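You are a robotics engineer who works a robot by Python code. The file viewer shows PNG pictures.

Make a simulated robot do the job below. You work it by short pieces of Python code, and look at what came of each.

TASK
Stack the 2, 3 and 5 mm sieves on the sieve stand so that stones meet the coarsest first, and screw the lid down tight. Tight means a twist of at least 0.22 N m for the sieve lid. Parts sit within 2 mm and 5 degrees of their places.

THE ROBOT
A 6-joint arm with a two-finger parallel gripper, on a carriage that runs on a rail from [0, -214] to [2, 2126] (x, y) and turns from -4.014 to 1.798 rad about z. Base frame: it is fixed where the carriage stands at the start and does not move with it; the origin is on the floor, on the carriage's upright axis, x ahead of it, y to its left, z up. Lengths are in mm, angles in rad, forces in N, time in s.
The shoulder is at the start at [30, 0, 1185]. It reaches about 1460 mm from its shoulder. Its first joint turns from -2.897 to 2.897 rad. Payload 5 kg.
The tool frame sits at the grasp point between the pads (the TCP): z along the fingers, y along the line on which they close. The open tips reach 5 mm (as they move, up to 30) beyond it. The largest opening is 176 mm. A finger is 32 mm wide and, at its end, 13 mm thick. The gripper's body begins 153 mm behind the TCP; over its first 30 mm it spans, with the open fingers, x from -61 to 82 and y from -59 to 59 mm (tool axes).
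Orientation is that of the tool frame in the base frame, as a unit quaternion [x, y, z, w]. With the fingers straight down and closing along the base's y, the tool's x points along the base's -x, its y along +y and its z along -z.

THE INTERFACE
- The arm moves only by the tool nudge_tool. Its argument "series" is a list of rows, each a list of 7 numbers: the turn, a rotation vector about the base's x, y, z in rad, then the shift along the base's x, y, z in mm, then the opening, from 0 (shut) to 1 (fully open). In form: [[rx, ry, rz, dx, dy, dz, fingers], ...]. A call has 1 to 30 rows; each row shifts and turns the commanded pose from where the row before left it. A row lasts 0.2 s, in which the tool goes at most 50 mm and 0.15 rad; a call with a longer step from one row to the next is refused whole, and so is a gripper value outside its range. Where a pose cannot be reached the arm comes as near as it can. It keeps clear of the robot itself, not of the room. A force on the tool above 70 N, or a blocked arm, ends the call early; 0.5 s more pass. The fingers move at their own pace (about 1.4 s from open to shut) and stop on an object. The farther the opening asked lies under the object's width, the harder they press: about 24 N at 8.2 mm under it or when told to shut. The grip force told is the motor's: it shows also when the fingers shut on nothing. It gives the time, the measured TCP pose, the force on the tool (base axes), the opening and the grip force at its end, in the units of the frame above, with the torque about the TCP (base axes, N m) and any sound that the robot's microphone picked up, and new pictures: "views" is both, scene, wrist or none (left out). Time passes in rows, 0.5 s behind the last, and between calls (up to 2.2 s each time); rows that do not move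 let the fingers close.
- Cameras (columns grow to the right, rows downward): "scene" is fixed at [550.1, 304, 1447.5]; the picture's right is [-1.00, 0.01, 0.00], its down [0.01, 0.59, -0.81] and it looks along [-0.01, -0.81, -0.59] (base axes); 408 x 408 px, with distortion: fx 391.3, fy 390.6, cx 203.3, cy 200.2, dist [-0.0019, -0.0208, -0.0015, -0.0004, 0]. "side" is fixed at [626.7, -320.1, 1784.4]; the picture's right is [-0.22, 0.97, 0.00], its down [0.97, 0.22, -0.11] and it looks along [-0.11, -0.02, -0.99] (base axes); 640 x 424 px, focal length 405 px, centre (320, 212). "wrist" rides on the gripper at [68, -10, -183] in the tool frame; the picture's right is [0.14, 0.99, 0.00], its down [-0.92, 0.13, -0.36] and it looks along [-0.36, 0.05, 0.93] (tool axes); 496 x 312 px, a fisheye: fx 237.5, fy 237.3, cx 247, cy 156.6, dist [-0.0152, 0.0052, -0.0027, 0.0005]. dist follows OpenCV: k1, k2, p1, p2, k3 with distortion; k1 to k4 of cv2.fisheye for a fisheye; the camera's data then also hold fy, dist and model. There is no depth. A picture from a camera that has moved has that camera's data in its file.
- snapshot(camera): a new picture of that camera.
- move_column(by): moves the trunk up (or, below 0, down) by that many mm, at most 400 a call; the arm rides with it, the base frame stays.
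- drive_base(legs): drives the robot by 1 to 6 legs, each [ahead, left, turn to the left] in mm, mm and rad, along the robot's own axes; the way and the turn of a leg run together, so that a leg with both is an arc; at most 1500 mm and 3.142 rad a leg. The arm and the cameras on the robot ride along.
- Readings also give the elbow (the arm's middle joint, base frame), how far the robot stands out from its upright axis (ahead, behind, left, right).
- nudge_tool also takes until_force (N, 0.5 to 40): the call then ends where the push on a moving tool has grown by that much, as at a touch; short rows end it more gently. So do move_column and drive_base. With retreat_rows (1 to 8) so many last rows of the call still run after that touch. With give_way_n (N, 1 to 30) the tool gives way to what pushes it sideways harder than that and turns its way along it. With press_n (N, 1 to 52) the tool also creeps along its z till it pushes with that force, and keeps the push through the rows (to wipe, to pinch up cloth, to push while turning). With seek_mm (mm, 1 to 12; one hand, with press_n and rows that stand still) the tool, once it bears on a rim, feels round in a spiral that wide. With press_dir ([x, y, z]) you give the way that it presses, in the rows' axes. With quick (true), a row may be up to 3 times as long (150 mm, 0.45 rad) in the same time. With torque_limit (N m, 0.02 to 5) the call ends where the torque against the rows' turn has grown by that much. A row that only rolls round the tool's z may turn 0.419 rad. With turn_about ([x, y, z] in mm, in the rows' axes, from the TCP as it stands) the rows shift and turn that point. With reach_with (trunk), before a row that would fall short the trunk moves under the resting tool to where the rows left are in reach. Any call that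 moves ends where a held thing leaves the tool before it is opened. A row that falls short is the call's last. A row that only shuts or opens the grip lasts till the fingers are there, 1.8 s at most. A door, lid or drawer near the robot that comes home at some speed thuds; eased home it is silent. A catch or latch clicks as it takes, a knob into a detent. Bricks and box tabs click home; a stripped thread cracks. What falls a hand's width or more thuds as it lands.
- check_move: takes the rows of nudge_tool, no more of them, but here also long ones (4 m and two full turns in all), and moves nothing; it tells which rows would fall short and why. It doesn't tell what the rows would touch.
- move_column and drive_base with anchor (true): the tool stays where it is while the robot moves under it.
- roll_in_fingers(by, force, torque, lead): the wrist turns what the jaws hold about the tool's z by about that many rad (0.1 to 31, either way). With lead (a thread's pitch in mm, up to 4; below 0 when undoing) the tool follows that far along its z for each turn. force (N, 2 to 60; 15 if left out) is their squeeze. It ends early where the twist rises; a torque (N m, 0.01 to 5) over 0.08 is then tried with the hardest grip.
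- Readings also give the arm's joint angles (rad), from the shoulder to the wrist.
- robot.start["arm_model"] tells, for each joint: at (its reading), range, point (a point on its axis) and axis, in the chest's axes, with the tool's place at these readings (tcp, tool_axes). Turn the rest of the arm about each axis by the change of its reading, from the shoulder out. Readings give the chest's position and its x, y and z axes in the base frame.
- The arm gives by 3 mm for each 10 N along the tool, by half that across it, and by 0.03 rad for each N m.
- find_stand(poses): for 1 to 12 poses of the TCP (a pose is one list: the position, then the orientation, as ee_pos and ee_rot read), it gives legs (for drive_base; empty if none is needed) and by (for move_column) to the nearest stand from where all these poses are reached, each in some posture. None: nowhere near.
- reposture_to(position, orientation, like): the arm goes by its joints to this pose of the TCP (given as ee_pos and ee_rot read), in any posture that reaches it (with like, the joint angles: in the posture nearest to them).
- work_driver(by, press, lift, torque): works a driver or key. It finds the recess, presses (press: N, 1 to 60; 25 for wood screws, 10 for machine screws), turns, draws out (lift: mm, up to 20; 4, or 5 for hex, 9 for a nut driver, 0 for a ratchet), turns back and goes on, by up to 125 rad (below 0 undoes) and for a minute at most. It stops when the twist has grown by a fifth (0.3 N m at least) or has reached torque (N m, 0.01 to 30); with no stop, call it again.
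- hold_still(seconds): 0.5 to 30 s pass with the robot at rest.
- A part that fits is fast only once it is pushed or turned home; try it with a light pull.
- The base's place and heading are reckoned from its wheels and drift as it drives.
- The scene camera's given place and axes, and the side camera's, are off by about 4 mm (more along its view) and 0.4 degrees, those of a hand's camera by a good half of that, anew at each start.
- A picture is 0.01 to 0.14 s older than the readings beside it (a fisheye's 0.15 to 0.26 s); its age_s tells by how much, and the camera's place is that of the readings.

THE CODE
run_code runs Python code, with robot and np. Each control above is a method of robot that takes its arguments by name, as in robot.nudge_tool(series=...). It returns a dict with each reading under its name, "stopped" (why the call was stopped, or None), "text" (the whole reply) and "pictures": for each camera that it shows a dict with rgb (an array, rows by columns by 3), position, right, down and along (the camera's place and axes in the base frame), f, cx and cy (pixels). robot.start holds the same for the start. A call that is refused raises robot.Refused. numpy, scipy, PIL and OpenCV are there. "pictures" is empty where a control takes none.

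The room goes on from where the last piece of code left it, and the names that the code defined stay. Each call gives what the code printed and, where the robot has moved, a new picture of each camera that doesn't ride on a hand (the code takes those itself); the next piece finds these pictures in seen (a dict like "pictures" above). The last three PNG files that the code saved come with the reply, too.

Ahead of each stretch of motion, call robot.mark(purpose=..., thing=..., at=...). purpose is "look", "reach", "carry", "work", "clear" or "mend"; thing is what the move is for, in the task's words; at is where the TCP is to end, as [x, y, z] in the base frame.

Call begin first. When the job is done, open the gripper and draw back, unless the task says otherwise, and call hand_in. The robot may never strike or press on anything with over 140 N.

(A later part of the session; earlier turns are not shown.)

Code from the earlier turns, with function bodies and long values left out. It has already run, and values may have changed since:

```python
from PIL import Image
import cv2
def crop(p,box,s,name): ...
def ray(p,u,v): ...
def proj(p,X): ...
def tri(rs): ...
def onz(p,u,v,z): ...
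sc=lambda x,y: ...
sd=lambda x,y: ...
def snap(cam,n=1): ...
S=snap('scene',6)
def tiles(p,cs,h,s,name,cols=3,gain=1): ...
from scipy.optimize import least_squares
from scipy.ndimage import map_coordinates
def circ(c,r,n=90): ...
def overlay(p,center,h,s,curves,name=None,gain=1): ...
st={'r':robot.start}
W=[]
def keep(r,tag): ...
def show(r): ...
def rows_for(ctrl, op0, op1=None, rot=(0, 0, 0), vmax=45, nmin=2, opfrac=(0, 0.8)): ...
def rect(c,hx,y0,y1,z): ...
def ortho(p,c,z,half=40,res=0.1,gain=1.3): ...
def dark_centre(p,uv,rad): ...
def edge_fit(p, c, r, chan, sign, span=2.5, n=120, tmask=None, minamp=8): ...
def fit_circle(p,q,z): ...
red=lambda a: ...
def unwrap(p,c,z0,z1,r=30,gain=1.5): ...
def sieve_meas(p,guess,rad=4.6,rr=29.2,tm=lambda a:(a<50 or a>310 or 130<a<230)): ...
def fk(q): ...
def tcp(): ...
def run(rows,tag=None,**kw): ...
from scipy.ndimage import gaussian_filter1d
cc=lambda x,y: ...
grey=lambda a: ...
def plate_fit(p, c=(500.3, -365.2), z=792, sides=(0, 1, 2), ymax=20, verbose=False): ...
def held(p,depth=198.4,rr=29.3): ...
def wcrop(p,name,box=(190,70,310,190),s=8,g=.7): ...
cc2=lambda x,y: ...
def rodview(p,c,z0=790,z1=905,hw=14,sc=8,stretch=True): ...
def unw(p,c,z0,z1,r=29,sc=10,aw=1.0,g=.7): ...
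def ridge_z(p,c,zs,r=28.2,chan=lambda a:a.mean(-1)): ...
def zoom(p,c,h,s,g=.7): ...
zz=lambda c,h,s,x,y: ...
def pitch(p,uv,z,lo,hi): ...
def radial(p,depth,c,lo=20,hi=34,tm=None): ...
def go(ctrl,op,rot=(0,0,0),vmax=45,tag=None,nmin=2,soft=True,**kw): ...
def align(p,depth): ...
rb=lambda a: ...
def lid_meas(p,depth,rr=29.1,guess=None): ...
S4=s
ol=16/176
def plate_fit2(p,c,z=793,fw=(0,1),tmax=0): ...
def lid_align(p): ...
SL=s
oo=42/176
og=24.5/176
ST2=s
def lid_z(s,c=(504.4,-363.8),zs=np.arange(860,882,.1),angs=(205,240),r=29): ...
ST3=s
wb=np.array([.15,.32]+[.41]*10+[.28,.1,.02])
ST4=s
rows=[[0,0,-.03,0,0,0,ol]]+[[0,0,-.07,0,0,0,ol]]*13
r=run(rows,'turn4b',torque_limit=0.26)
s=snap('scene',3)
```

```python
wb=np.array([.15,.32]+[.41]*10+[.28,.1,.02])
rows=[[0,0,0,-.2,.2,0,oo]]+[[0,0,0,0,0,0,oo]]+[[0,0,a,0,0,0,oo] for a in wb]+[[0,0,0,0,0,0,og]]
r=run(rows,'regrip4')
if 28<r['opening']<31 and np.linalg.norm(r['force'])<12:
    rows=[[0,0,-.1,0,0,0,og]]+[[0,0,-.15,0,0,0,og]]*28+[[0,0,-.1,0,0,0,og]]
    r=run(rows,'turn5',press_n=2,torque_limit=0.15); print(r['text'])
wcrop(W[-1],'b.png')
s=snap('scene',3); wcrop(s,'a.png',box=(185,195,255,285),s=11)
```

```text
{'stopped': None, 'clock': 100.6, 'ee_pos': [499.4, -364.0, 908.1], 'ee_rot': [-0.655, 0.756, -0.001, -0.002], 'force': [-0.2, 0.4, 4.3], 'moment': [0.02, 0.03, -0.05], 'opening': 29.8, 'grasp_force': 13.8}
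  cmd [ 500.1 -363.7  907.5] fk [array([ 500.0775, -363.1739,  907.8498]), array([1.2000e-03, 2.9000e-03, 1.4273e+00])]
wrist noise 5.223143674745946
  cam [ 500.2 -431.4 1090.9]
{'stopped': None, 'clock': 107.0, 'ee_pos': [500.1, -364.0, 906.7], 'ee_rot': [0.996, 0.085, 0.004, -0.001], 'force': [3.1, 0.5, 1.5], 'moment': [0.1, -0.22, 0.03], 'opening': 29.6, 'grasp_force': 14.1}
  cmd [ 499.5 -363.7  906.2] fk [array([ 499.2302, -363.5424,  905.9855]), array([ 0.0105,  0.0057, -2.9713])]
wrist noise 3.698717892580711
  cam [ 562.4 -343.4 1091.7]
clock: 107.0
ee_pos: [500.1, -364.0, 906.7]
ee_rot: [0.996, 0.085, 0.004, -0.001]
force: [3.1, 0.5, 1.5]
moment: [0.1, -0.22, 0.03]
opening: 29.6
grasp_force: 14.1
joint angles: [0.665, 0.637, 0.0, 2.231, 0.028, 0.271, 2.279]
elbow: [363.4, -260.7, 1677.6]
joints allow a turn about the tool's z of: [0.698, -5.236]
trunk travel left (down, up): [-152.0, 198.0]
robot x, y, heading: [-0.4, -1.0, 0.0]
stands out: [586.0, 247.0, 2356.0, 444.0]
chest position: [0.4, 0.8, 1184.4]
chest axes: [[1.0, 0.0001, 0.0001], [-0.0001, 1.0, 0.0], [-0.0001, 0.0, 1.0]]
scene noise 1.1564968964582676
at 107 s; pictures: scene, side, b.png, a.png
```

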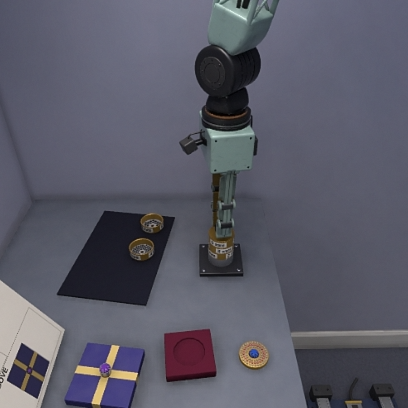

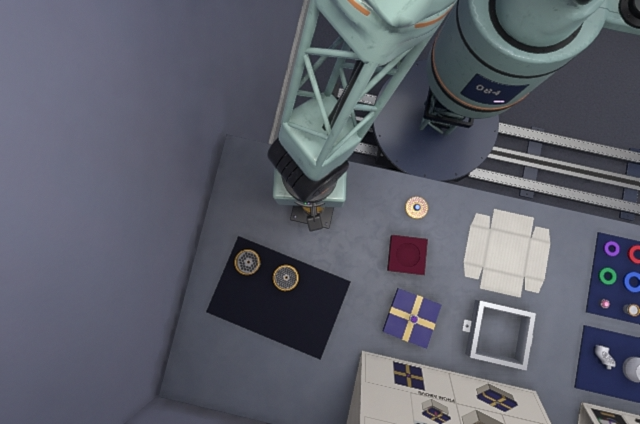

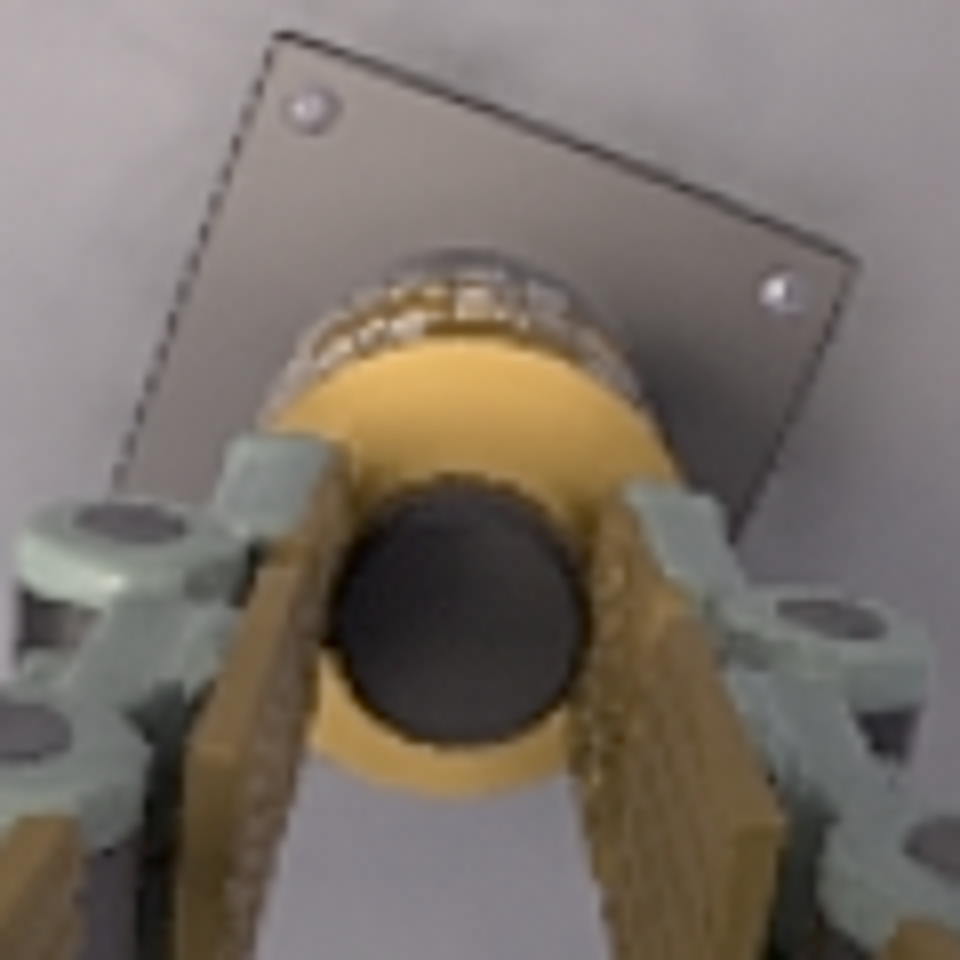

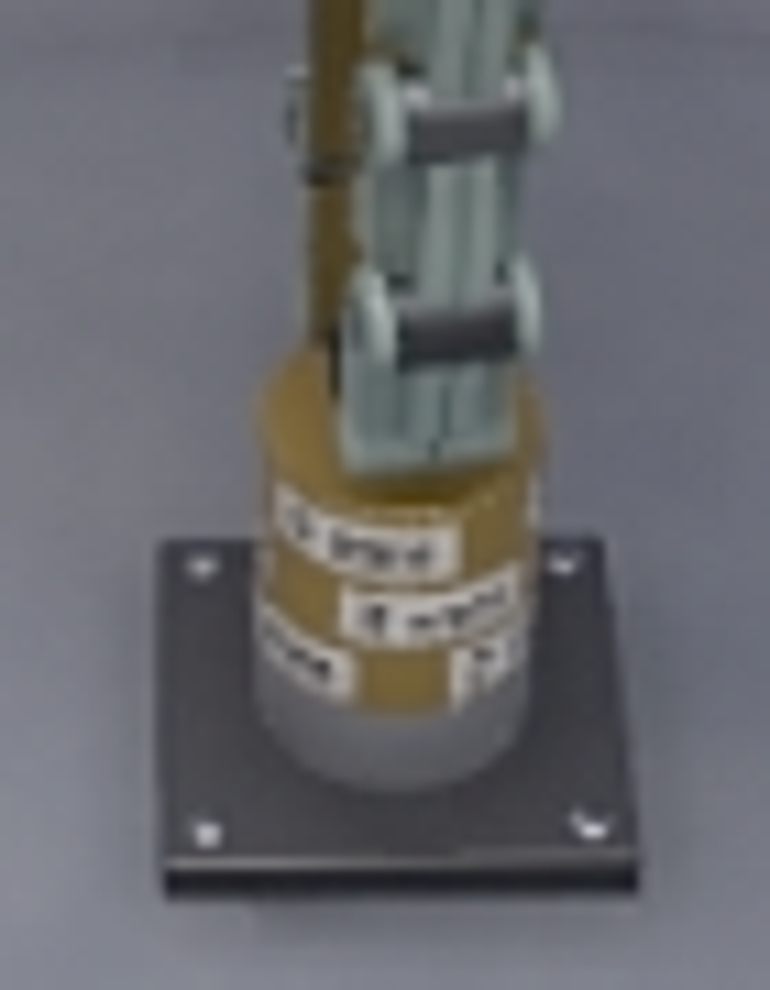

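```python
ST5=s
Image.fromarray(np.hstack([unw(x,[504.4,-363.8],805,885) for x in(ST2,ST3,ST4,ST5)])).save('b.png')
def shift(a,b,box):
    A=cv2.GaussianBlur(a['f32'][...,2].astype(np.float32),(0,0),.8); B=cv2.GaussianBlur(b['f32'][...,2].astype(np.float32),(0,0),.8)
    V,U=np.mgrid[box[1]:box[3],box[0]:box[2]]
    f=lambda x:(map_coordinates(B,[V+x[1],U+x[0]],order=3,output=float)*x[2]+x[3]-A[V,U]).ravel()
    return least_squares(f,[0.01,0.01,1,0],diff_step=1e-3).x.round(2)
for x in(SL,ST2,ST3,ST4,ST5): print(shift(S4,x,(211,244,232,248)),shift(S4,x,(211,249,232,253)),shift(S4,x,(209,253,232,260)))
def plate_any(p,c=(499,-364),z=793):
    g=p['rgb'].astype(np.float32).mean(-1); s=np.arange(-4,4.01,.05); pts=[]
    f=p['along'][:2]/np.linalg.norm(p['along'][:2])
    for n in((1,0),(-1,0),(0,1),(0,-1)):
        n=np.array(n+(0,),float); t=np.array([-n[1],n[0],0])
        for a in np.linspace(-44,44,45):
            if (50*n+a*t)[:2]@f>-8: continue
            X=np.array([c[0],c[1],z])+np.outer(50+s,n)+a*t; q=proj(p,X).astype(np.float32)
            d=gaussian_filter1d(cv2.remap(g,q[None,:,0],q[None,:,1],cv2.INTER_CUBIC)[0].astype(float),8,order=1,mode='nearest')
            pts.append((n[0],n[1],1,a,50+s[np.argmax(d)]))
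    A=np.array(pts); x=least_squares(lambda x:A[:,:4]@x-A[:,4],[0,0,50,0],loss='cauchy',f_scale=.3).x
    return x
for w in W[-11:]:
    x=plate_any(w); m=lid_meas(w,220.5); dp=(w['position'][2]-793)*50/x[2]; dl=220.5*29.1/m[1][2]
    print(w['tag'],round(dp,1),round(dl,1),round(dp-dl,1),round(w['position'][2]-dl,1),np.degrees(x[3]).round(2))
```

```text
[-0.01  0.03  1.02  1.1 ] [-0.   -0.    1.03 -0.16] [-0.   -0.01  1.02  1.23]
[-0.   -0.    1.05  1.11] [0.   0.01 1.05 0.31] [ 0.   -0.01  1.03  0.77]
[-0.01  0.01  1.05  1.64] [ 0.01  0.01  1.05 -0.07] [-0.   -0.01  1.02  1.3 ]
[-0.01  0.04  1.03  0.96] [ 0.   -0.01  1.05 -0.37] [ 0.   -0.01  1.02  1.52]
[-0.08  0.    1.05  0.77] [0.01 0.02 1.04 0.34] [-0.   -0.    1.03  0.94]
setL 304.3 220.1 84.2 876.2 -0.39
turn1 302.2 220.7 81.5 874.3 1.82
regrip1 344.7 219.7 125.0 876.0 0.14
turn2 298.4 220.0 78.3 873.9 -0.11
regrip2 260.1 219.5 40.6 873.3 0.16
turn3 298.8 221.2 77.6 871.3 0.57
regrip3 299.1 218.3 80.8 873.4 0.05
turn4 289.5 219.0 70.5 871.1 2.38
turn4b 297.1 219.7 77.4 870.3 0.11
regrip4 299.4 218.3 81.1 872.6 0.19
turn5 297.1 220.2 76.9 871.5 3.43
at 107 s; pictures: b.png
```

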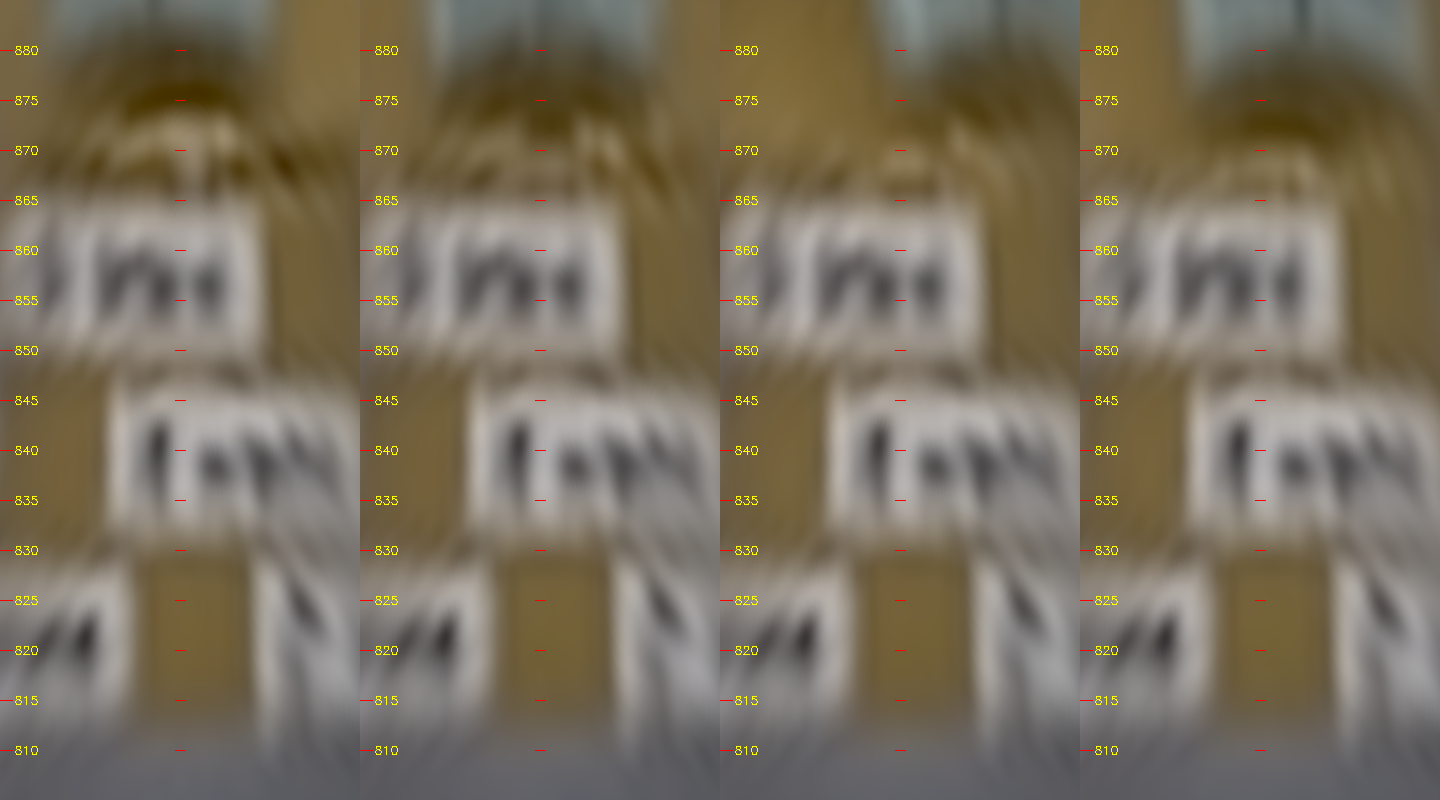

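```python
rows=[[0,0,-.03,.3,0,0,ol]]+[[0,0,-.06,0,0,0,ol]]*10
r=run(rows,'turn5b',torque_limit=0.27); print(r['text'])
s=snap('scene',3); wcrop(s,'a.png',box=(185,195,255,285),s=11)
print(shift(S4,s,(211,244,232,248)),shift(S4,s,(211,249,232,253)))
```

```text
{'stopped': None, 'clock': 110.6, 'ee_pos': [498.9, -363.6, 904.7], 'ee_rot': [0.975, -0.222, -0.001, -0.002], 'force': [-2.4, -2.2, 0.3], 'moment': [-0.08, -0.07, 0.19], 'opening': 29.6, 'grasp_force': 23.6}
  cmd [ 499.8 -363.7  906.2] fk [array([ 500.4654, -363.2145,  905.8177]), array([ 2.5000e-03, -6.4000e-03,  2.6943e+00])]
wrist noise 1.218710581605931
  cam [ 563.  -385.6 1089.3]
clock: 110.6
ee_pos: [498.9, -363.6, 904.7]
ee_rot: [0.975, -0.222, -0.001, -0.002]
force: [-2.4, -2.2, 0.3]
moment: [-0.08, -0.07, 0.19]
opening: 29.6
grasp_force: 23.6
joint angles: [0.661, 0.639, 0.0, 2.225, 0.012, 0.281, 2.916]
elbow: [362.0, -259.8, 1679.2]
joints allow a turn about the tool's z of: [0.0, -5.934]
trunk travel left (down, up): [-152.0, 198.0]
robot x, y, heading: [-0.4, -1.0, 0.0]
stands out: [585.0, 247.0, 2356.0, 444.0]
chest position: [0.4, 0.7, 1184.3]
chest axes: [[1.0, 0.0001, 0.0001], [-0.0001, 1.0, 0.0001], [-0.0001, -0.0001, 1.0]]
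scene noise 1.1591372858625395
[-0.06 -0.03  1.06  0.2 ] [0.01 0.03 1.05 0.15]
at 111 s; pictures: scene, side, a.png
```

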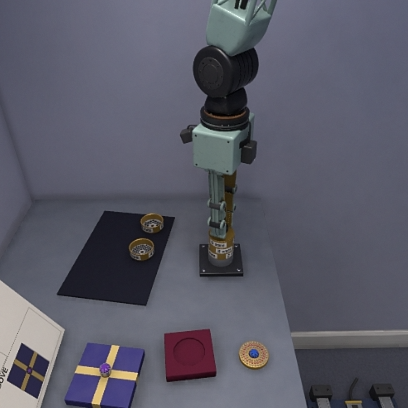

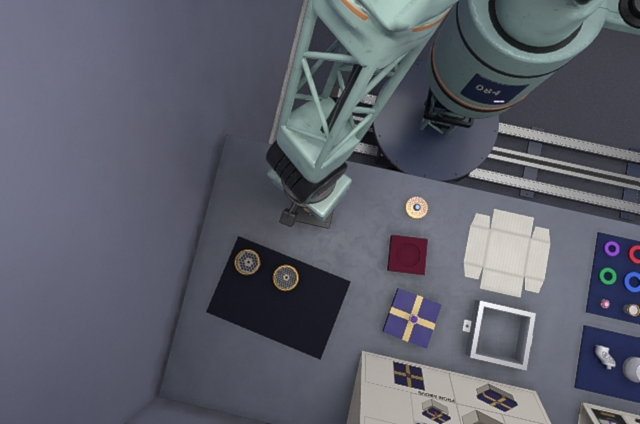

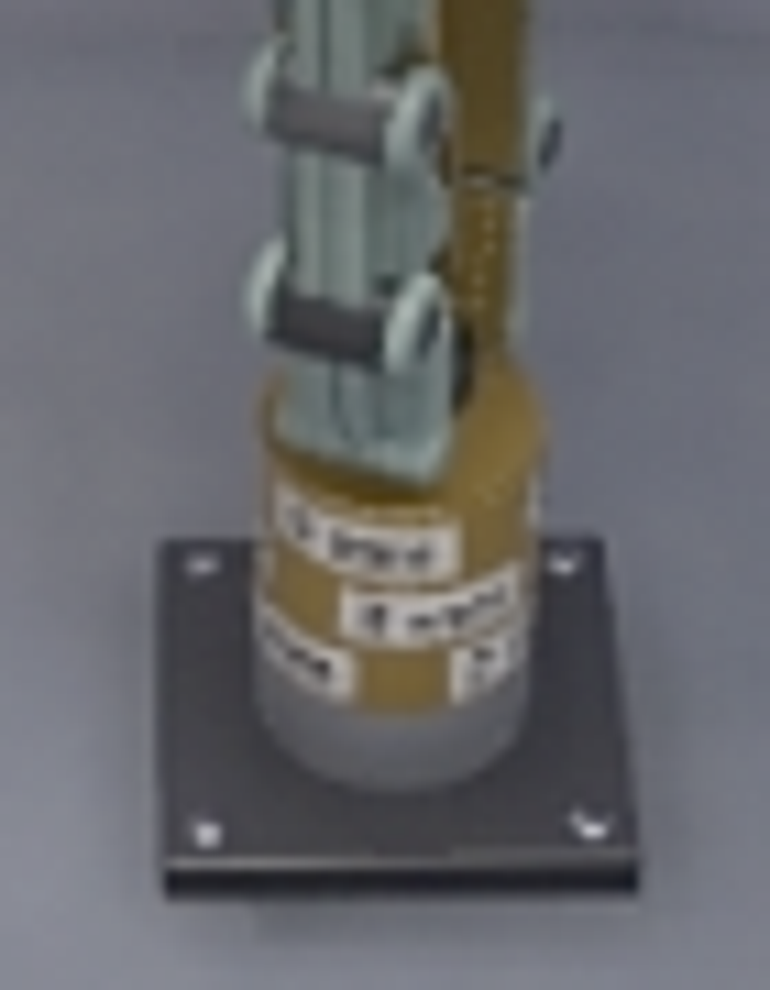

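```python
wb=np.array([.15,.35,.38,.2,.04])
rows=[[0,0,0,0,0,0,oo]]+[[0,0,a,0,0,0,oo] for a in wb]+[[0,0,0,0,0,0,ol]]
r=run(rows,'regrip5')
if 28<r['opening']<31 and np.linalg.norm(r['force'])<12:
    rows=[[0,0,-.04,0,0,0,ol]]*20
    r=run(rows,'turn6',torque_limit=0.33); print(r['text'])
s=snap('scene',3); wcrop(s,'a.png',box=(185,195,255,285),s=11)
print(shift(S4,s,(211,244,232,248)),shift(S4,s,(211,249,232,253)))
```

```text
{'stopped': None, 'clock': 113.3, 'ee_pos': [500.2, -363.7, 908.4], 'ee_rot': [0.945, 0.327, 0.001, 0.0], 'force': [0.8, 1.0, -0.9], 'moment': [0.0, 0.03, 0.03], 'opening': 30.1, 'grasp_force': 23.3}
  cmd [ 499.8 -363.7  906.2] fk [array([ 500.0463, -363.6332,  906.6595]), array([-3.0000e-04,  7.0000e-04, -2.4753e+00])]
wrist noise 1.7637223675927671
  cam [ 547.3 -313.4 1089.9]
{'stopped': None, 'clock': 120.8, 'ee_pos': [501.1, -364.4, 904.7], 'ee_rot': [0.998, -0.064, 0.001, 0.0], 'force': [-1.0, -0.4, 0.7], 'moment': [0.02, -0.03, 0.18], 'opening': 30.1, 'grasp_force': 23.9}
  cmd [ 499.8 -363.7  906.2] fk [array([ 501.3695, -364.3554,  905.4719]), array([-4.8000e-03,  2.1000e-03,  3.0129e+00])]
wrist noise 1.4918454395220275
  cam [ 567.6 -363.6 1089.6]
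clock: 120.8
ee_pos: [501.1, -364.4, 904.7]
ee_rot: [0.998, -0.064, 0.001, 0.0]
force: [-1.0, -0.4, 0.7]
moment: [0.02, -0.03, 0.18]
opening: 30.1
grasp_force: 23.9
joint angles: [0.66, 0.639, 0.0, 2.227, 0.002, 0.272, 2.608]
elbow: [366.3, -258.9, 1679.9]
joints allow a turn about the tool's z of: [0.349, -5.585]
trunk travel left (down, up): [-152.0, 198.0]
robot x, y, heading: [-0.4, -1.0, 0.0]
stands out: [589.0, 247.0, 2356.0, 444.0]
chest position: [0.5, 0.8, 1184.3]
chest axes: [[1.0, 0.0, 0.0], [0.0, 1.0, 0.0001], [0.0, -0.0001, 1.0]]
scene noise 1.1624651441901954
[-0.07 -0.01  1.08 -0.23] [0.01 0.02 1.05 0.45]
at 121 s; pictures: scene, side, a.png
```

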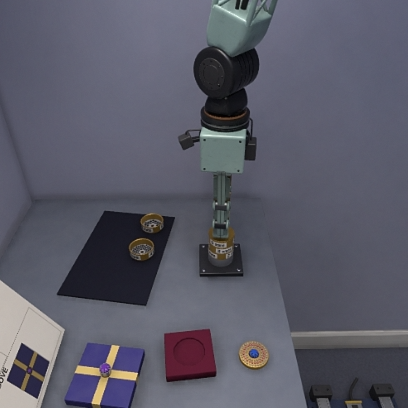

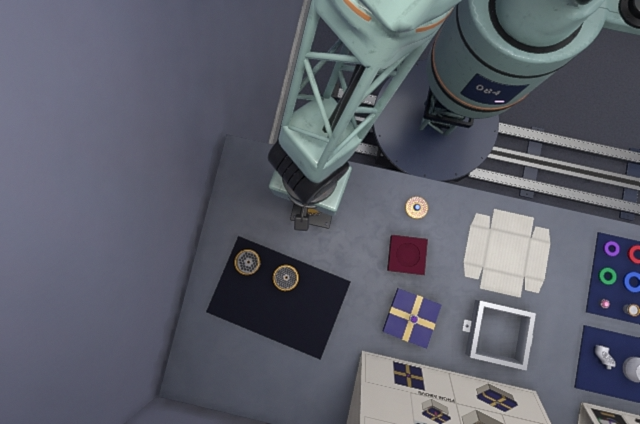

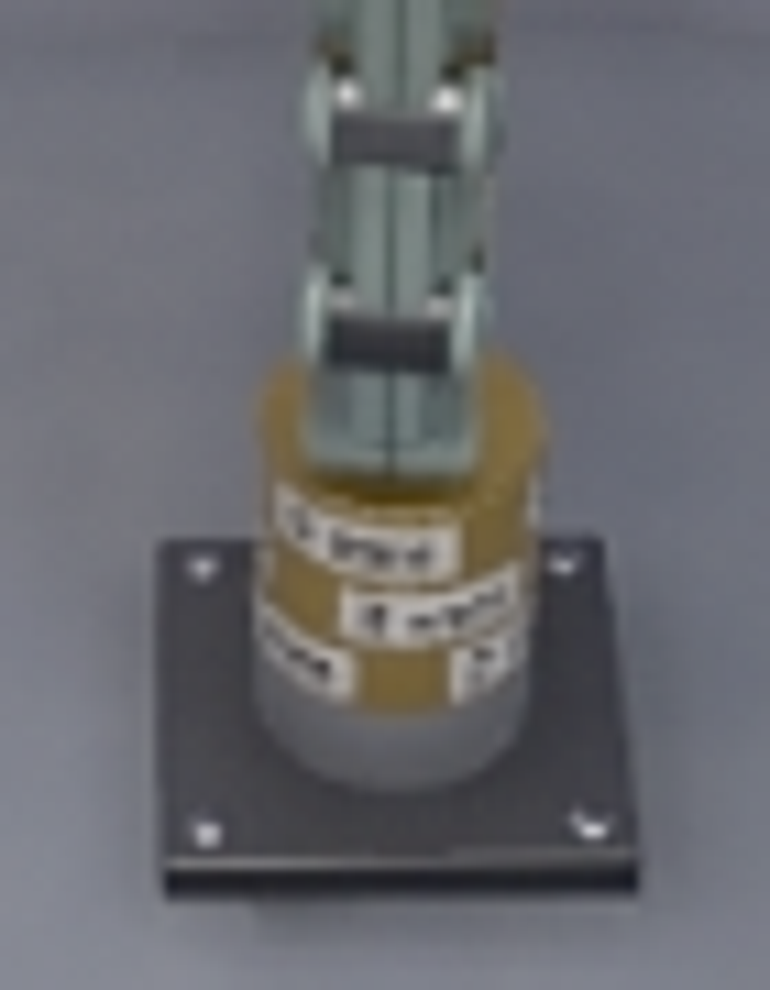

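```python
r=robot.hold_still(seconds=0.5); st['r']=r; show(r)
r=run([[0,0,-.05,0,0,0,0]]*6,'turn6b',torque_limit=0.09); print(r['text'])
```

```text
{'stopped': None, 'clock': 121.3, 'ee_pos': [501.1, -364.4, 904.7], 'ee_rot': [0.998, -0.065, 0.0, 0.0], 'force': [0.0, 0.1, -0.2], 'moment': [-0.01, 0.03, 0.17], 'opening': 29.3, 'grasp_force': 23.4}
  > mean force: [0.61, -0.09, 0.03]
{'stopped': 'stopped in row 3: the torque grew by the amount asked; the commanded pose is now the measured one', 'clock': 122.3, 'ee_pos': [501.2, -364.4, 904.8], 'ee_rot': [0.994, -0.107, 0.001, 0.001], 'force': [-1.1, -1.2, 0.4], 'moment': [0.02, 0.06, -0.21], 'opening': 29.3, 'grasp_force': 23.7}
  > stopped in row 3: the torque grew by the amount asked; the commanded pose is now the measured one
  cmd [ 500.8 -364.3  905.2] fk [array([ 500.5766, -364.3036,  905.4703]), array([-1.2000e-03,  2.0000e-03,  2.9257e+00])]
wrist noise 1.5193175344532082
  cam [ 568.  -369.2 1087.7]
clock: 122.3
ee_pos: [501.2, -364.4, 904.8]
ee_rot: [0.994, -0.107, 0.001, 0.001]
force: [-1.1, -1.2, 0.4]
moment: [0.02, 0.06, -0.21]
opening: 29.3
grasp_force: 23.7
joint angles: [0.66, 0.639, 0.0, 2.227, -0.003, 0.274, 2.7]
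elbow: [366.3, -258.9, 1679.9]
joints allow a turn about the tool's z of: [0.349, -5.585]
trunk travel left (down, up): [-152.0, 198.0]
robot x, y, heading: [-0.4, -1.0, 0.0]
stands out: [588.0, 247.0, 2356.0, 444.0]
chest position: [0.4, 0.8, 1184.3]
chest axes: [[1.0, 0.0, 0.0001], [0.0, 1.0, 0.0], [-0.0001, 0.0, 1.0]]
stopped in row 3: the torque grew by the amount asked; the commanded pose is now the measured one
at 122 s; pictures: scene, side
```

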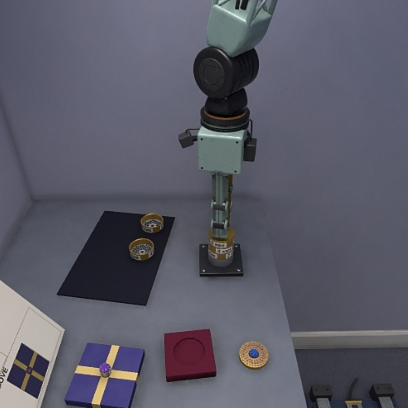

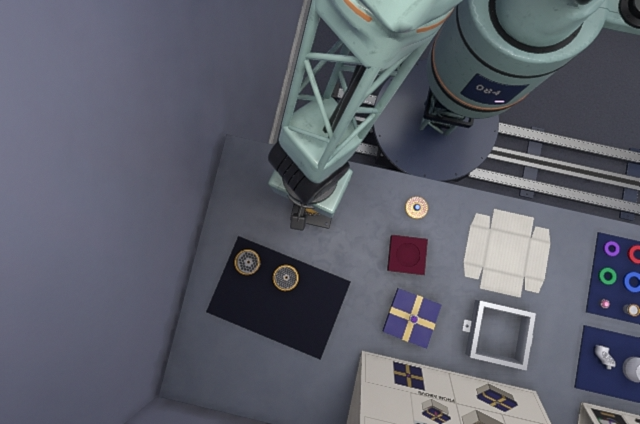

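```python
r=run([[0,0,-a,0,0,0,0] for a in(.04,.05,.045,.035,.025,.018,.012,.008)],'turn6c',torque_limit=0.62); print(r['text'])
s=snap('scene',3); wcrop(s,'a.png',box=(185,195,255,285),s=11)
print(shift(S4,s,(211,244,232,248)),shift(S4,s,(211,249,232,253)))
```

```text
{'stopped': None, 'clock': 124.8, 'ee_pos': [501.0, -366.2, 904.3], 'ee_rot': [0.977, -0.214, 0.001, 0.003], 'force': [-0.7, -4.5, -0.3], 'moment': [-0.08, 0.01, 0.22], 'opening': 30.1, 'grasp_force': 23.7}
  cmd [ 500.8 -364.3  905.2] fk [array([ 500.2136, -363.0323,  903.9452]), array([2.7000e-03, 7.2000e-03, 2.7081e+00])]
wrist noise 3.0299900885065183
  cam [ 565.3 -383.4 1088.3]
clock: 124.8
ee_pos: [501.0, -366.2, 904.3]
ee_rot: [0.977, -0.214, 0.001, 0.003]
force: [-0.7, -4.5, -0.3]
moment: [-0.08, 0.01, 0.22]
opening: 30.1
grasp_force: 23.7
joint angles: [0.656, 0.641, 0.0, 2.229, -0.021, 0.271, 2.939]
elbow: [367.7, -256.1, 1676.5]
joints allow a turn about the tool's z of: [0.0, -5.934]
trunk travel left (down, up): [-152.0, 198.0]
robot x, y, heading: [-0.4, -1.0, 0.0]
stands out: [587.0, 247.0, 2356.0, 444.0]
chest position: [0.5, 0.6, 1184.3]
chest axes: [[1.0, -0.0002, 0.0], [0.0002, 1.0, 0.0001], [0.0, -0.0001, 1.0]]
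scene noise 1.1576780286741009
[-0.07 -0.03  1.04  1.74] [0.01 0.02 1.04 0.38]
at 125 s; pictures: scene, side, a.png
```

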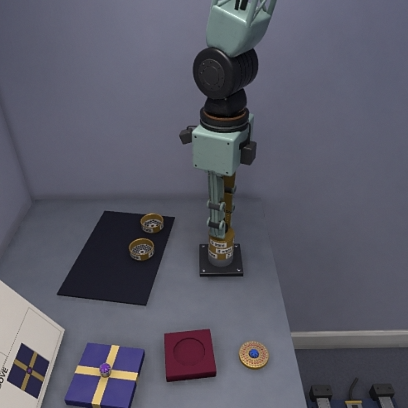

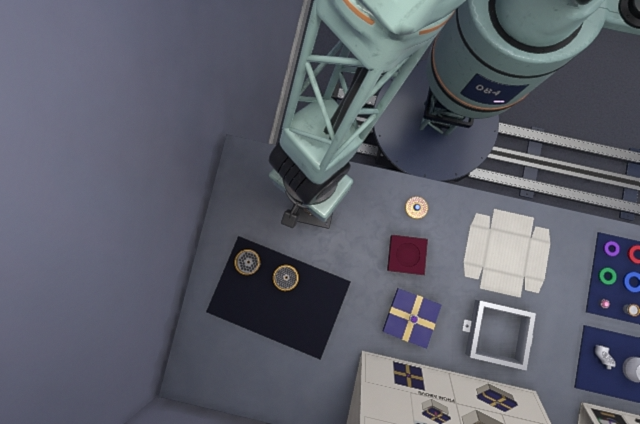

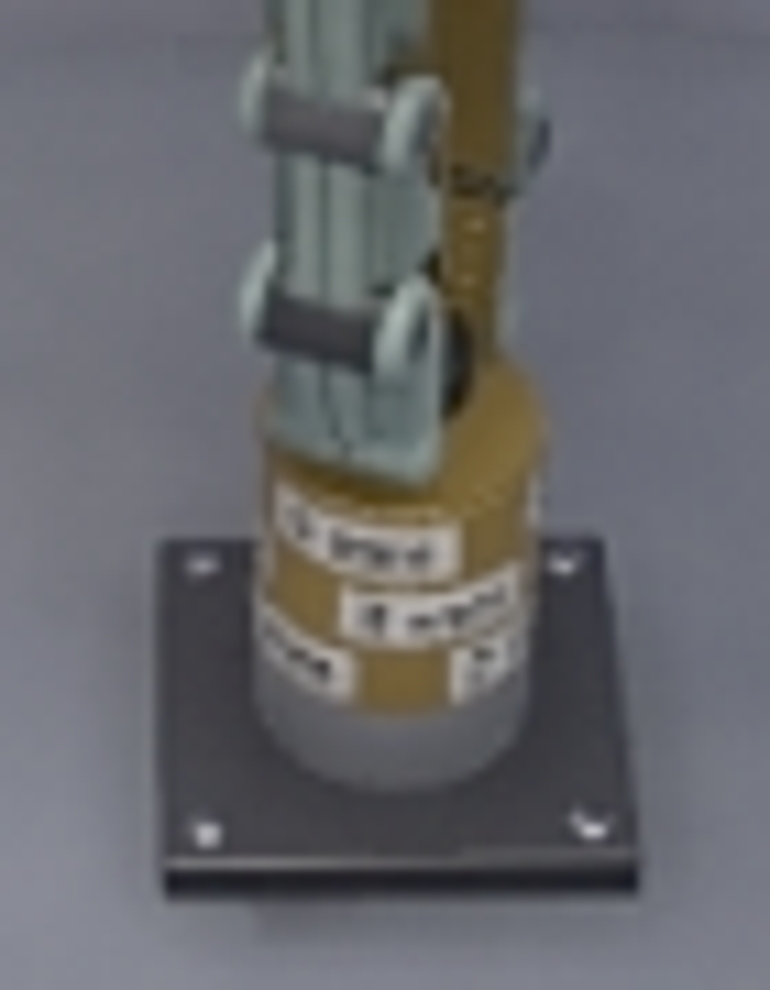

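```python
oo2=38/176
d=np.array([500.0,-363.7,905.2])-st['cmd']
wb=np.array([.15,.35,.38,.2,.04])
rows=[[0,0,0,0,0,0,oo2]]+[[0,0,a,d[0]*a/wb.sum(),d[1]*a/wb.sum(),-1*a/wb.sum(),oo2] for a in wb]
r=run(rows)
r=run([[0,0,0,0,0,-1.2,oo2]]*6,'tipsdown',until_force=3)
print(lid_meas(W[-1],214))
s=snap('scene',3); wcrop(s,'a.png',box=(185,195,255,285),s=11); wcrop(W[-1],'b.png')
```

```text
{'stopped': None, 'clock': 127.1, 'ee_pos': [499.7, -363.4, 904.5], 'ee_rot': [0.942, 0.335, 0.0, 0.001], 'force': [0.3, 0.5, 0.2], 'moment': [0.02, -0.03, 0.02], 'opening': 37.5, 'grasp_force': 0.0}
  cmd [ 500.  -363.7  904.2] fk [array([ 499.9205, -361.8113,  903.6026]), array([ 1.0000e-03, -0.0000e+00, -2.4593e+00])]
{'stopped': "stopped in row 5: the force on the tool changed by as much as was asked; the commanded pose now lies on the row's line, as far along as the tool got", 'clock': 128.7, 'ee_pos': [498.4, -364.6, 900.7], 'ee_rot': [0.943, 0.333, 0.001, 0.0], 'force': [0.6, 0.7, 0.9], 'moment': [0.03, 0.0, 0.0], 'opening': 37.5, 'grasp_force': 0.1}
  > stopped in row 5: the force on the tool changed by as much as was asked; the commanded pose now lies on the row's line, as far along as the tool got
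  cmd [ 499.  -363.4  900.5] fk [array([ 499.306 , -362.8417,  900.4704]), array([ 1.7000e-03, -1.1000e-03, -2.4633e+00])]
wrist noise 1.21585939223584
  cam [ 544.5 -313.5 1084.4]
(array([-46.26, -51.39]), array([ 498.24, -364.89,   29.22]), np.float64(0.12), 106)
scene noise 1.1572316080911988
at 129 s; pictures: scene, side, a.png, b.png
```

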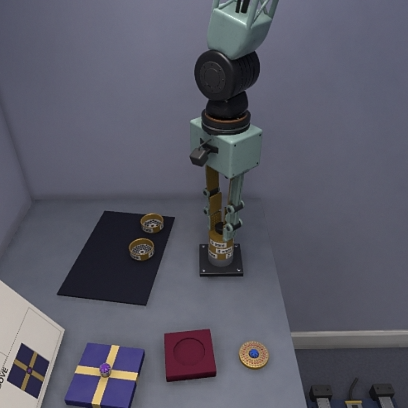

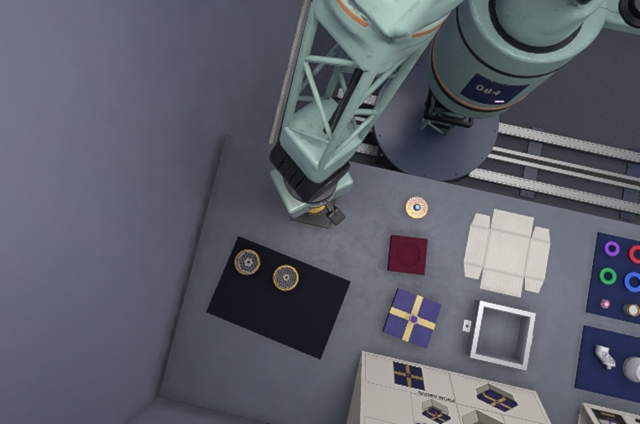

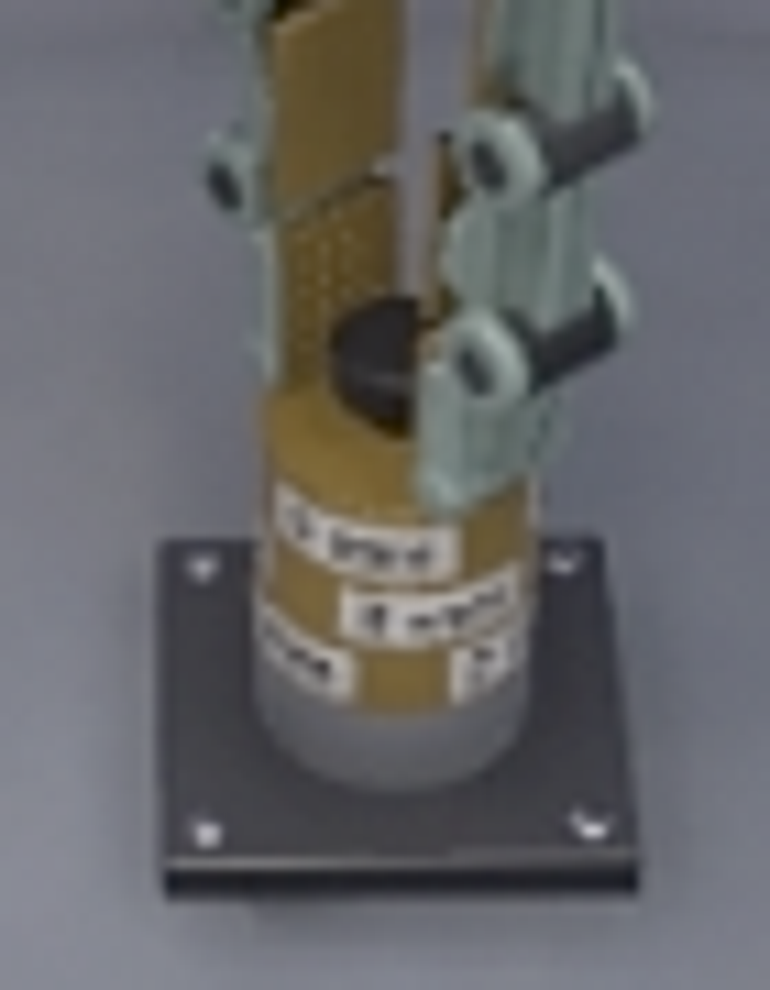

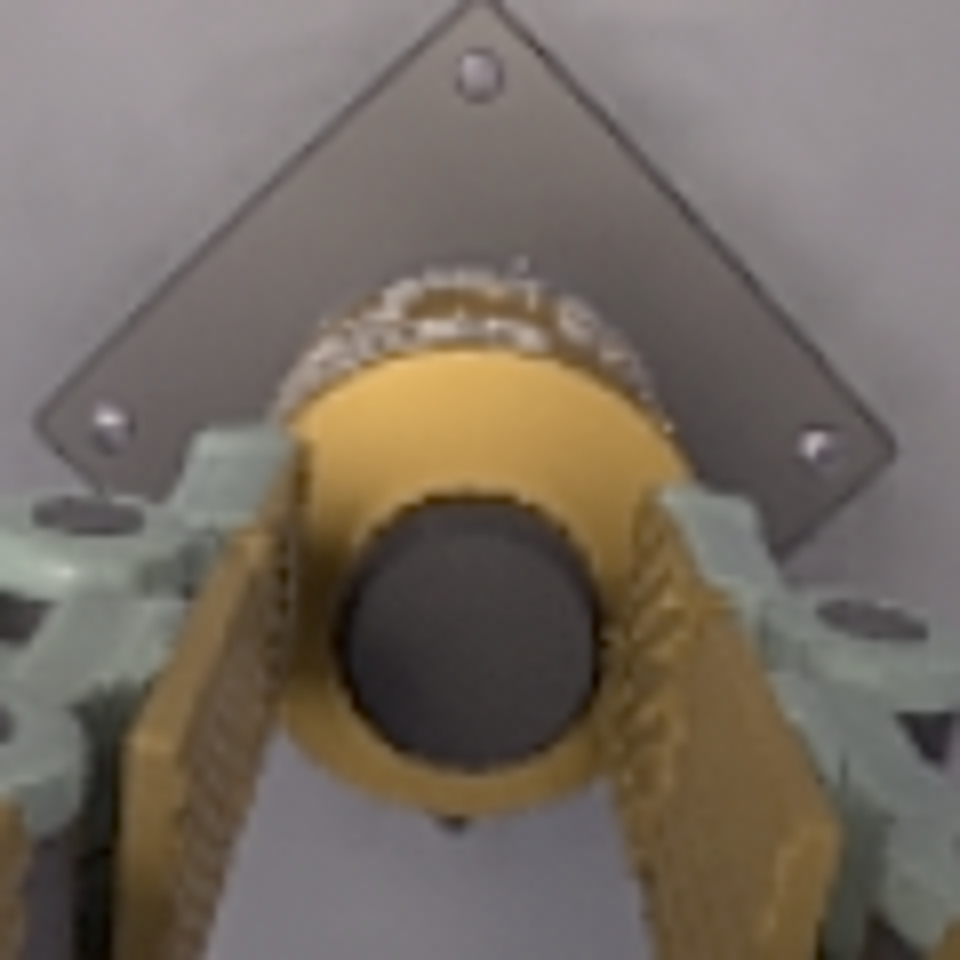

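```python
r=run([[0,0,0,.6,-.8,0,0]])
rows=[[0,0,0,0,0,0,0]]*3+[[0,0,-.03,0,0,0,0]]*22
r=run(rows,'turn7',press_n=14,torque_limit=0.32); print(r['text'])
s=snap('scene',3); wcrop(s,'a.png',box=(185,195,255,285),s=11)
print(shift(S4,s,(211,244,232,248)),shift(S4,s,(211,249,232,253)))
```

```text
{'stopped': None, 'clock': 129.2, 'ee_pos': [500.2, -364.5, 900.4], 'ee_rot': [0.943, 0.332, 0.001, 0.0], 'force': [-0.2, -0.7, 0.8], 'moment': [-0.01, 0.02, -0.02], 'opening': 29.6, 'grasp_force': 23.8}
  cmd [ 499.6 -364.2  900.5] fk [array([ 500.2226, -363.4417,  899.7814]), array([ 1.3000e-03,  2.0000e-04, -2.4622e+00])]
{'stopped': 'stopped in row 6: the torque grew by the amount asked; the commanded pose is now the measured one', 'clock': 130.9, 'ee_pos': [500.0, -364.6, 900.0], 'ee_rot': [0.95, 0.313, 0.001, 0.0], 'force': [-0.2, 0.6, 0.1], 'moment': [0.01, 0.02, -0.16], 'opening': 29.6, 'grasp_force': 23.4}
  > stopped in row 6: the torque grew by the amount asked; the commanded pose is now the measured one
  cmd [ 499.9 -363.8  899.9] fk [array([ 499.815 , -363.4289,  899.782 ]), array([ 1.7000e-03,  2.0000e-03, -2.5061e+00])]
wrist noise 2.5089466055283425
  cam [ 547.2 -317.2 1082.6]
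clock: 130.9
ee_pos: [500.0, -364.6, 900.0]
ee_rot: [0.95, 0.313, 0.001, 0.0]
force: [-0.2, 0.6, 0.1]
moment: [0.01, 0.02, -0.16]
opening: 29.6
grasp_force: 23.4
joint angles: [0.661, 0.648, 0.0, 2.229, 0.007, 0.265, 1.838]
elbow: [368.3, -263.6, 1674.7]
joints allow a turn about the tool's z of: [1.222, -4.887]
trunk travel left (down, up): [-152.0, 198.0]
robot x, y, heading: [-0.4, -1.0, 0.0]
stands out: [570.0, 247.0, 2356.0, 444.0]
chest position: [0.5, 0.7, 1184.2]
chest axes: [[1.0, -0.0001, 0.0], [0.0001, 1.0, 0.0001], [0.0, -0.0001, 1.0]]
stopped in row 6: the torque grew by the amount asked; the commanded pose is now the measured one
scene noise 1.1585112492979137
[-0.11  0.05  1.04  0.88] [ 0.   -0.01  1.04 -0.13]
at 131 s; pictures: scene, side, a.png
```

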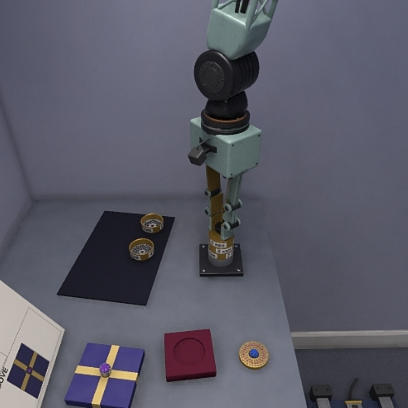

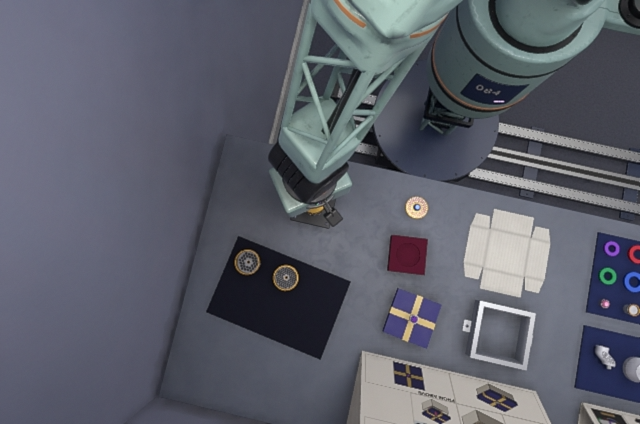

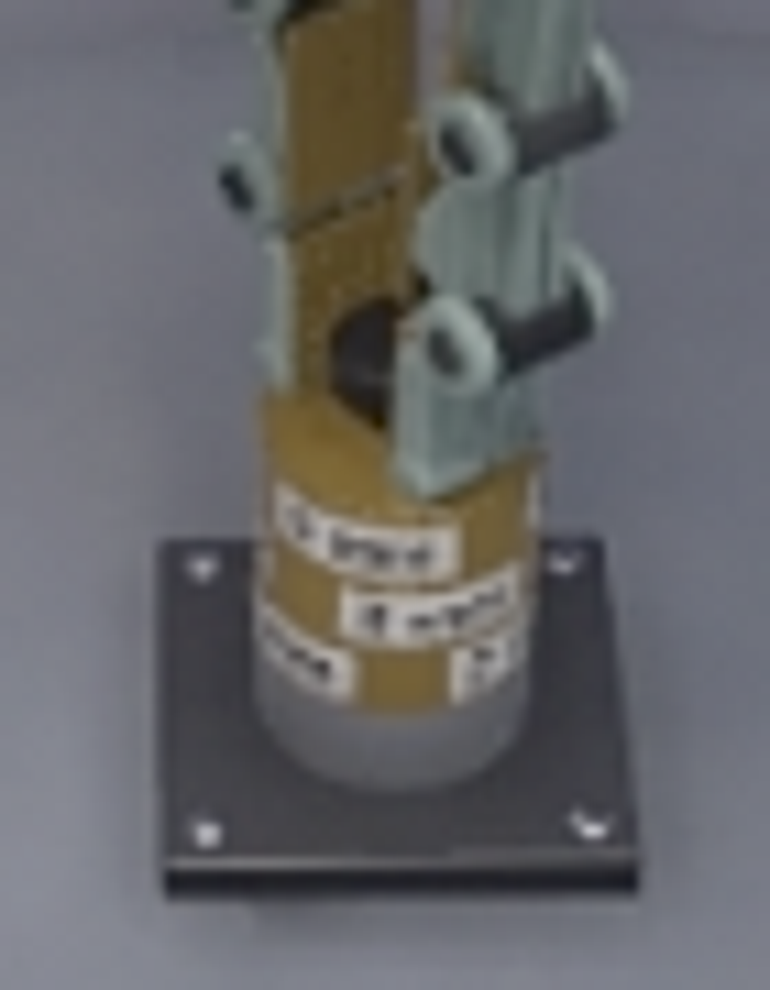

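```python
rows=[[0,0,-a,0,0,0,0] for a in(.01,.015,.025,.03,.025,.02,.015,.01,.005)]
r=run(rows,'turn7b',press_n=10,torque_limit=0.62); print(r['text'])
s=snap('scene',3)
print(shift(S4,s,(211,244,232,248)),shift(S4,s,(211,249,232,253)))
```

```text
{'stopped': None, 'clock': 134.1, 'ee_pos': [500.0, -364.6, 899.9], 'ee_rot': [0.969, 0.247, -0.001, 0.0], 'force': [-0.3, 0.7, 8.8], 'moment': [0.02, 0.02, 0.46], 'opening': 29.6, 'grasp_force': 23.8}
  cmd [ 499.8 -363.9  899.4] fk [array([ 499.7458, -363.6002,  899.187 ]), array([-1.0000e-03,  3.0000e-04, -2.6424e+00])]
wrist noise 1.3578039799952422
  cam [ 553.7 -324.8 1082.4]
clock: 134.1
ee_pos: [500.0, -364.6, 899.9]
ee_rot: [0.969, 0.247, -0.001, 0.0]
force: [-0.3, 0.7, 8.8]
moment: [0.02, 0.02, 0.46]
opening: 29.6
grasp_force: 23.8
joint angles: [0.66, 0.649, 0.0, 2.229, -0.002, 0.264, 1.984]
elbow: [368.3, -263.6, 1674.7]
joints allow a turn about the tool's z of: [1.047, -4.887]
trunk travel left (down, up): [-152.0, 198.0]
robot x, y, heading: [-0.4, -1.0, 0.0]
stands out: [577.0, 247.0, 2356.0, 444.0]
chest position: [0.3, 0.9, 1184.3]
chest axes: [[1.0, 0.0, 0.0001], [0.0, 1.0, -0.0001], [-0.0001, 0.0001, 1.0]]
scene noise 1.1597962733988527
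[-0.11  0.04  1.04  1.32] [-0.01 -0.01  1.04  0.31]
at 134 s; pictures: scene, side
```

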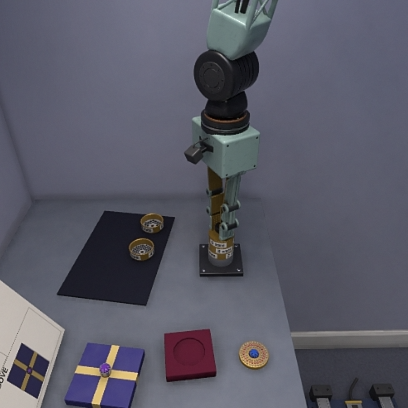

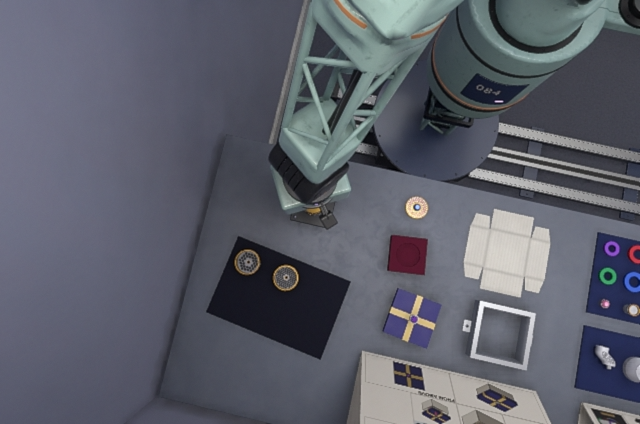

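```python
robot.mark(purpose='clear',thing='sieve lid',at=[500,-364,1030])
rows=[[0,0,0,0,0,2,60/176],[0,0,0,0,0,1,60/176],[0,0,0,0,0,3,60/176]]+rows_for([[0,0,0],[0,0,125]],90,vmax=35)
r=run(rows,'end')
F=snap('scene',4); F2=snap('side',3)
Image.fromarray(np.vstack([np.array(Image.fromarray(x['rgb']).crop((40,195,280,315)).resize((1200,600),Image.BICUBIC)) for x in(S,F)])).save('a.png')
wcrop(F,'b.png',box=(190,212,252,282),s=13)
print(shift(S4,F,(211,244,232,248)),shift(S4,F,(211,249,232,253)),lid_z(F),lid_z(F,angs=(310,340)))
print('spares',shift(S,F,(138,211,166,235)),shift(S,F,(127,236,156,262)),'stand',shift(S,F,(198,266,245,279)))
```

```text
{'stopped': None, 'clock': 136.5, 'ee_pos': [502.7, -365.7, 1027.1], 'ee_rot': [0.971, 0.238, -0.001, 0.0], 'force': [0.6, 0.1, -0.3], 'moment': [-0.01, 0.06, -0.01], 'opening': 90.5, 'grasp_force': 0.0}
  cmd [ 499.8 -363.9 1030.4] fk [array([ 501.6546, -365.2726, 1026.7455]), array([-2.3000e-03,  9.0000e-04, -2.6606e+00])]
wrist noise 1.3879662978711569
  cam [ 558.3 -325.4 1210. ]
scene noise 1.1588640919933955
side noise 1.0845510415041917
[-0.09  0.03  1.01  2.07] [-0.   -0.01  1.02  0.82] 868.600000000002 869.7000000000022
spares [-0.04 -0.02  1.07 -0.29] [-0.06  0.04  1.    0.06] stand [ 0.12 -0.    1.08  2.94]
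at 137 s; pictures: scene, side, a.png, b.png
```

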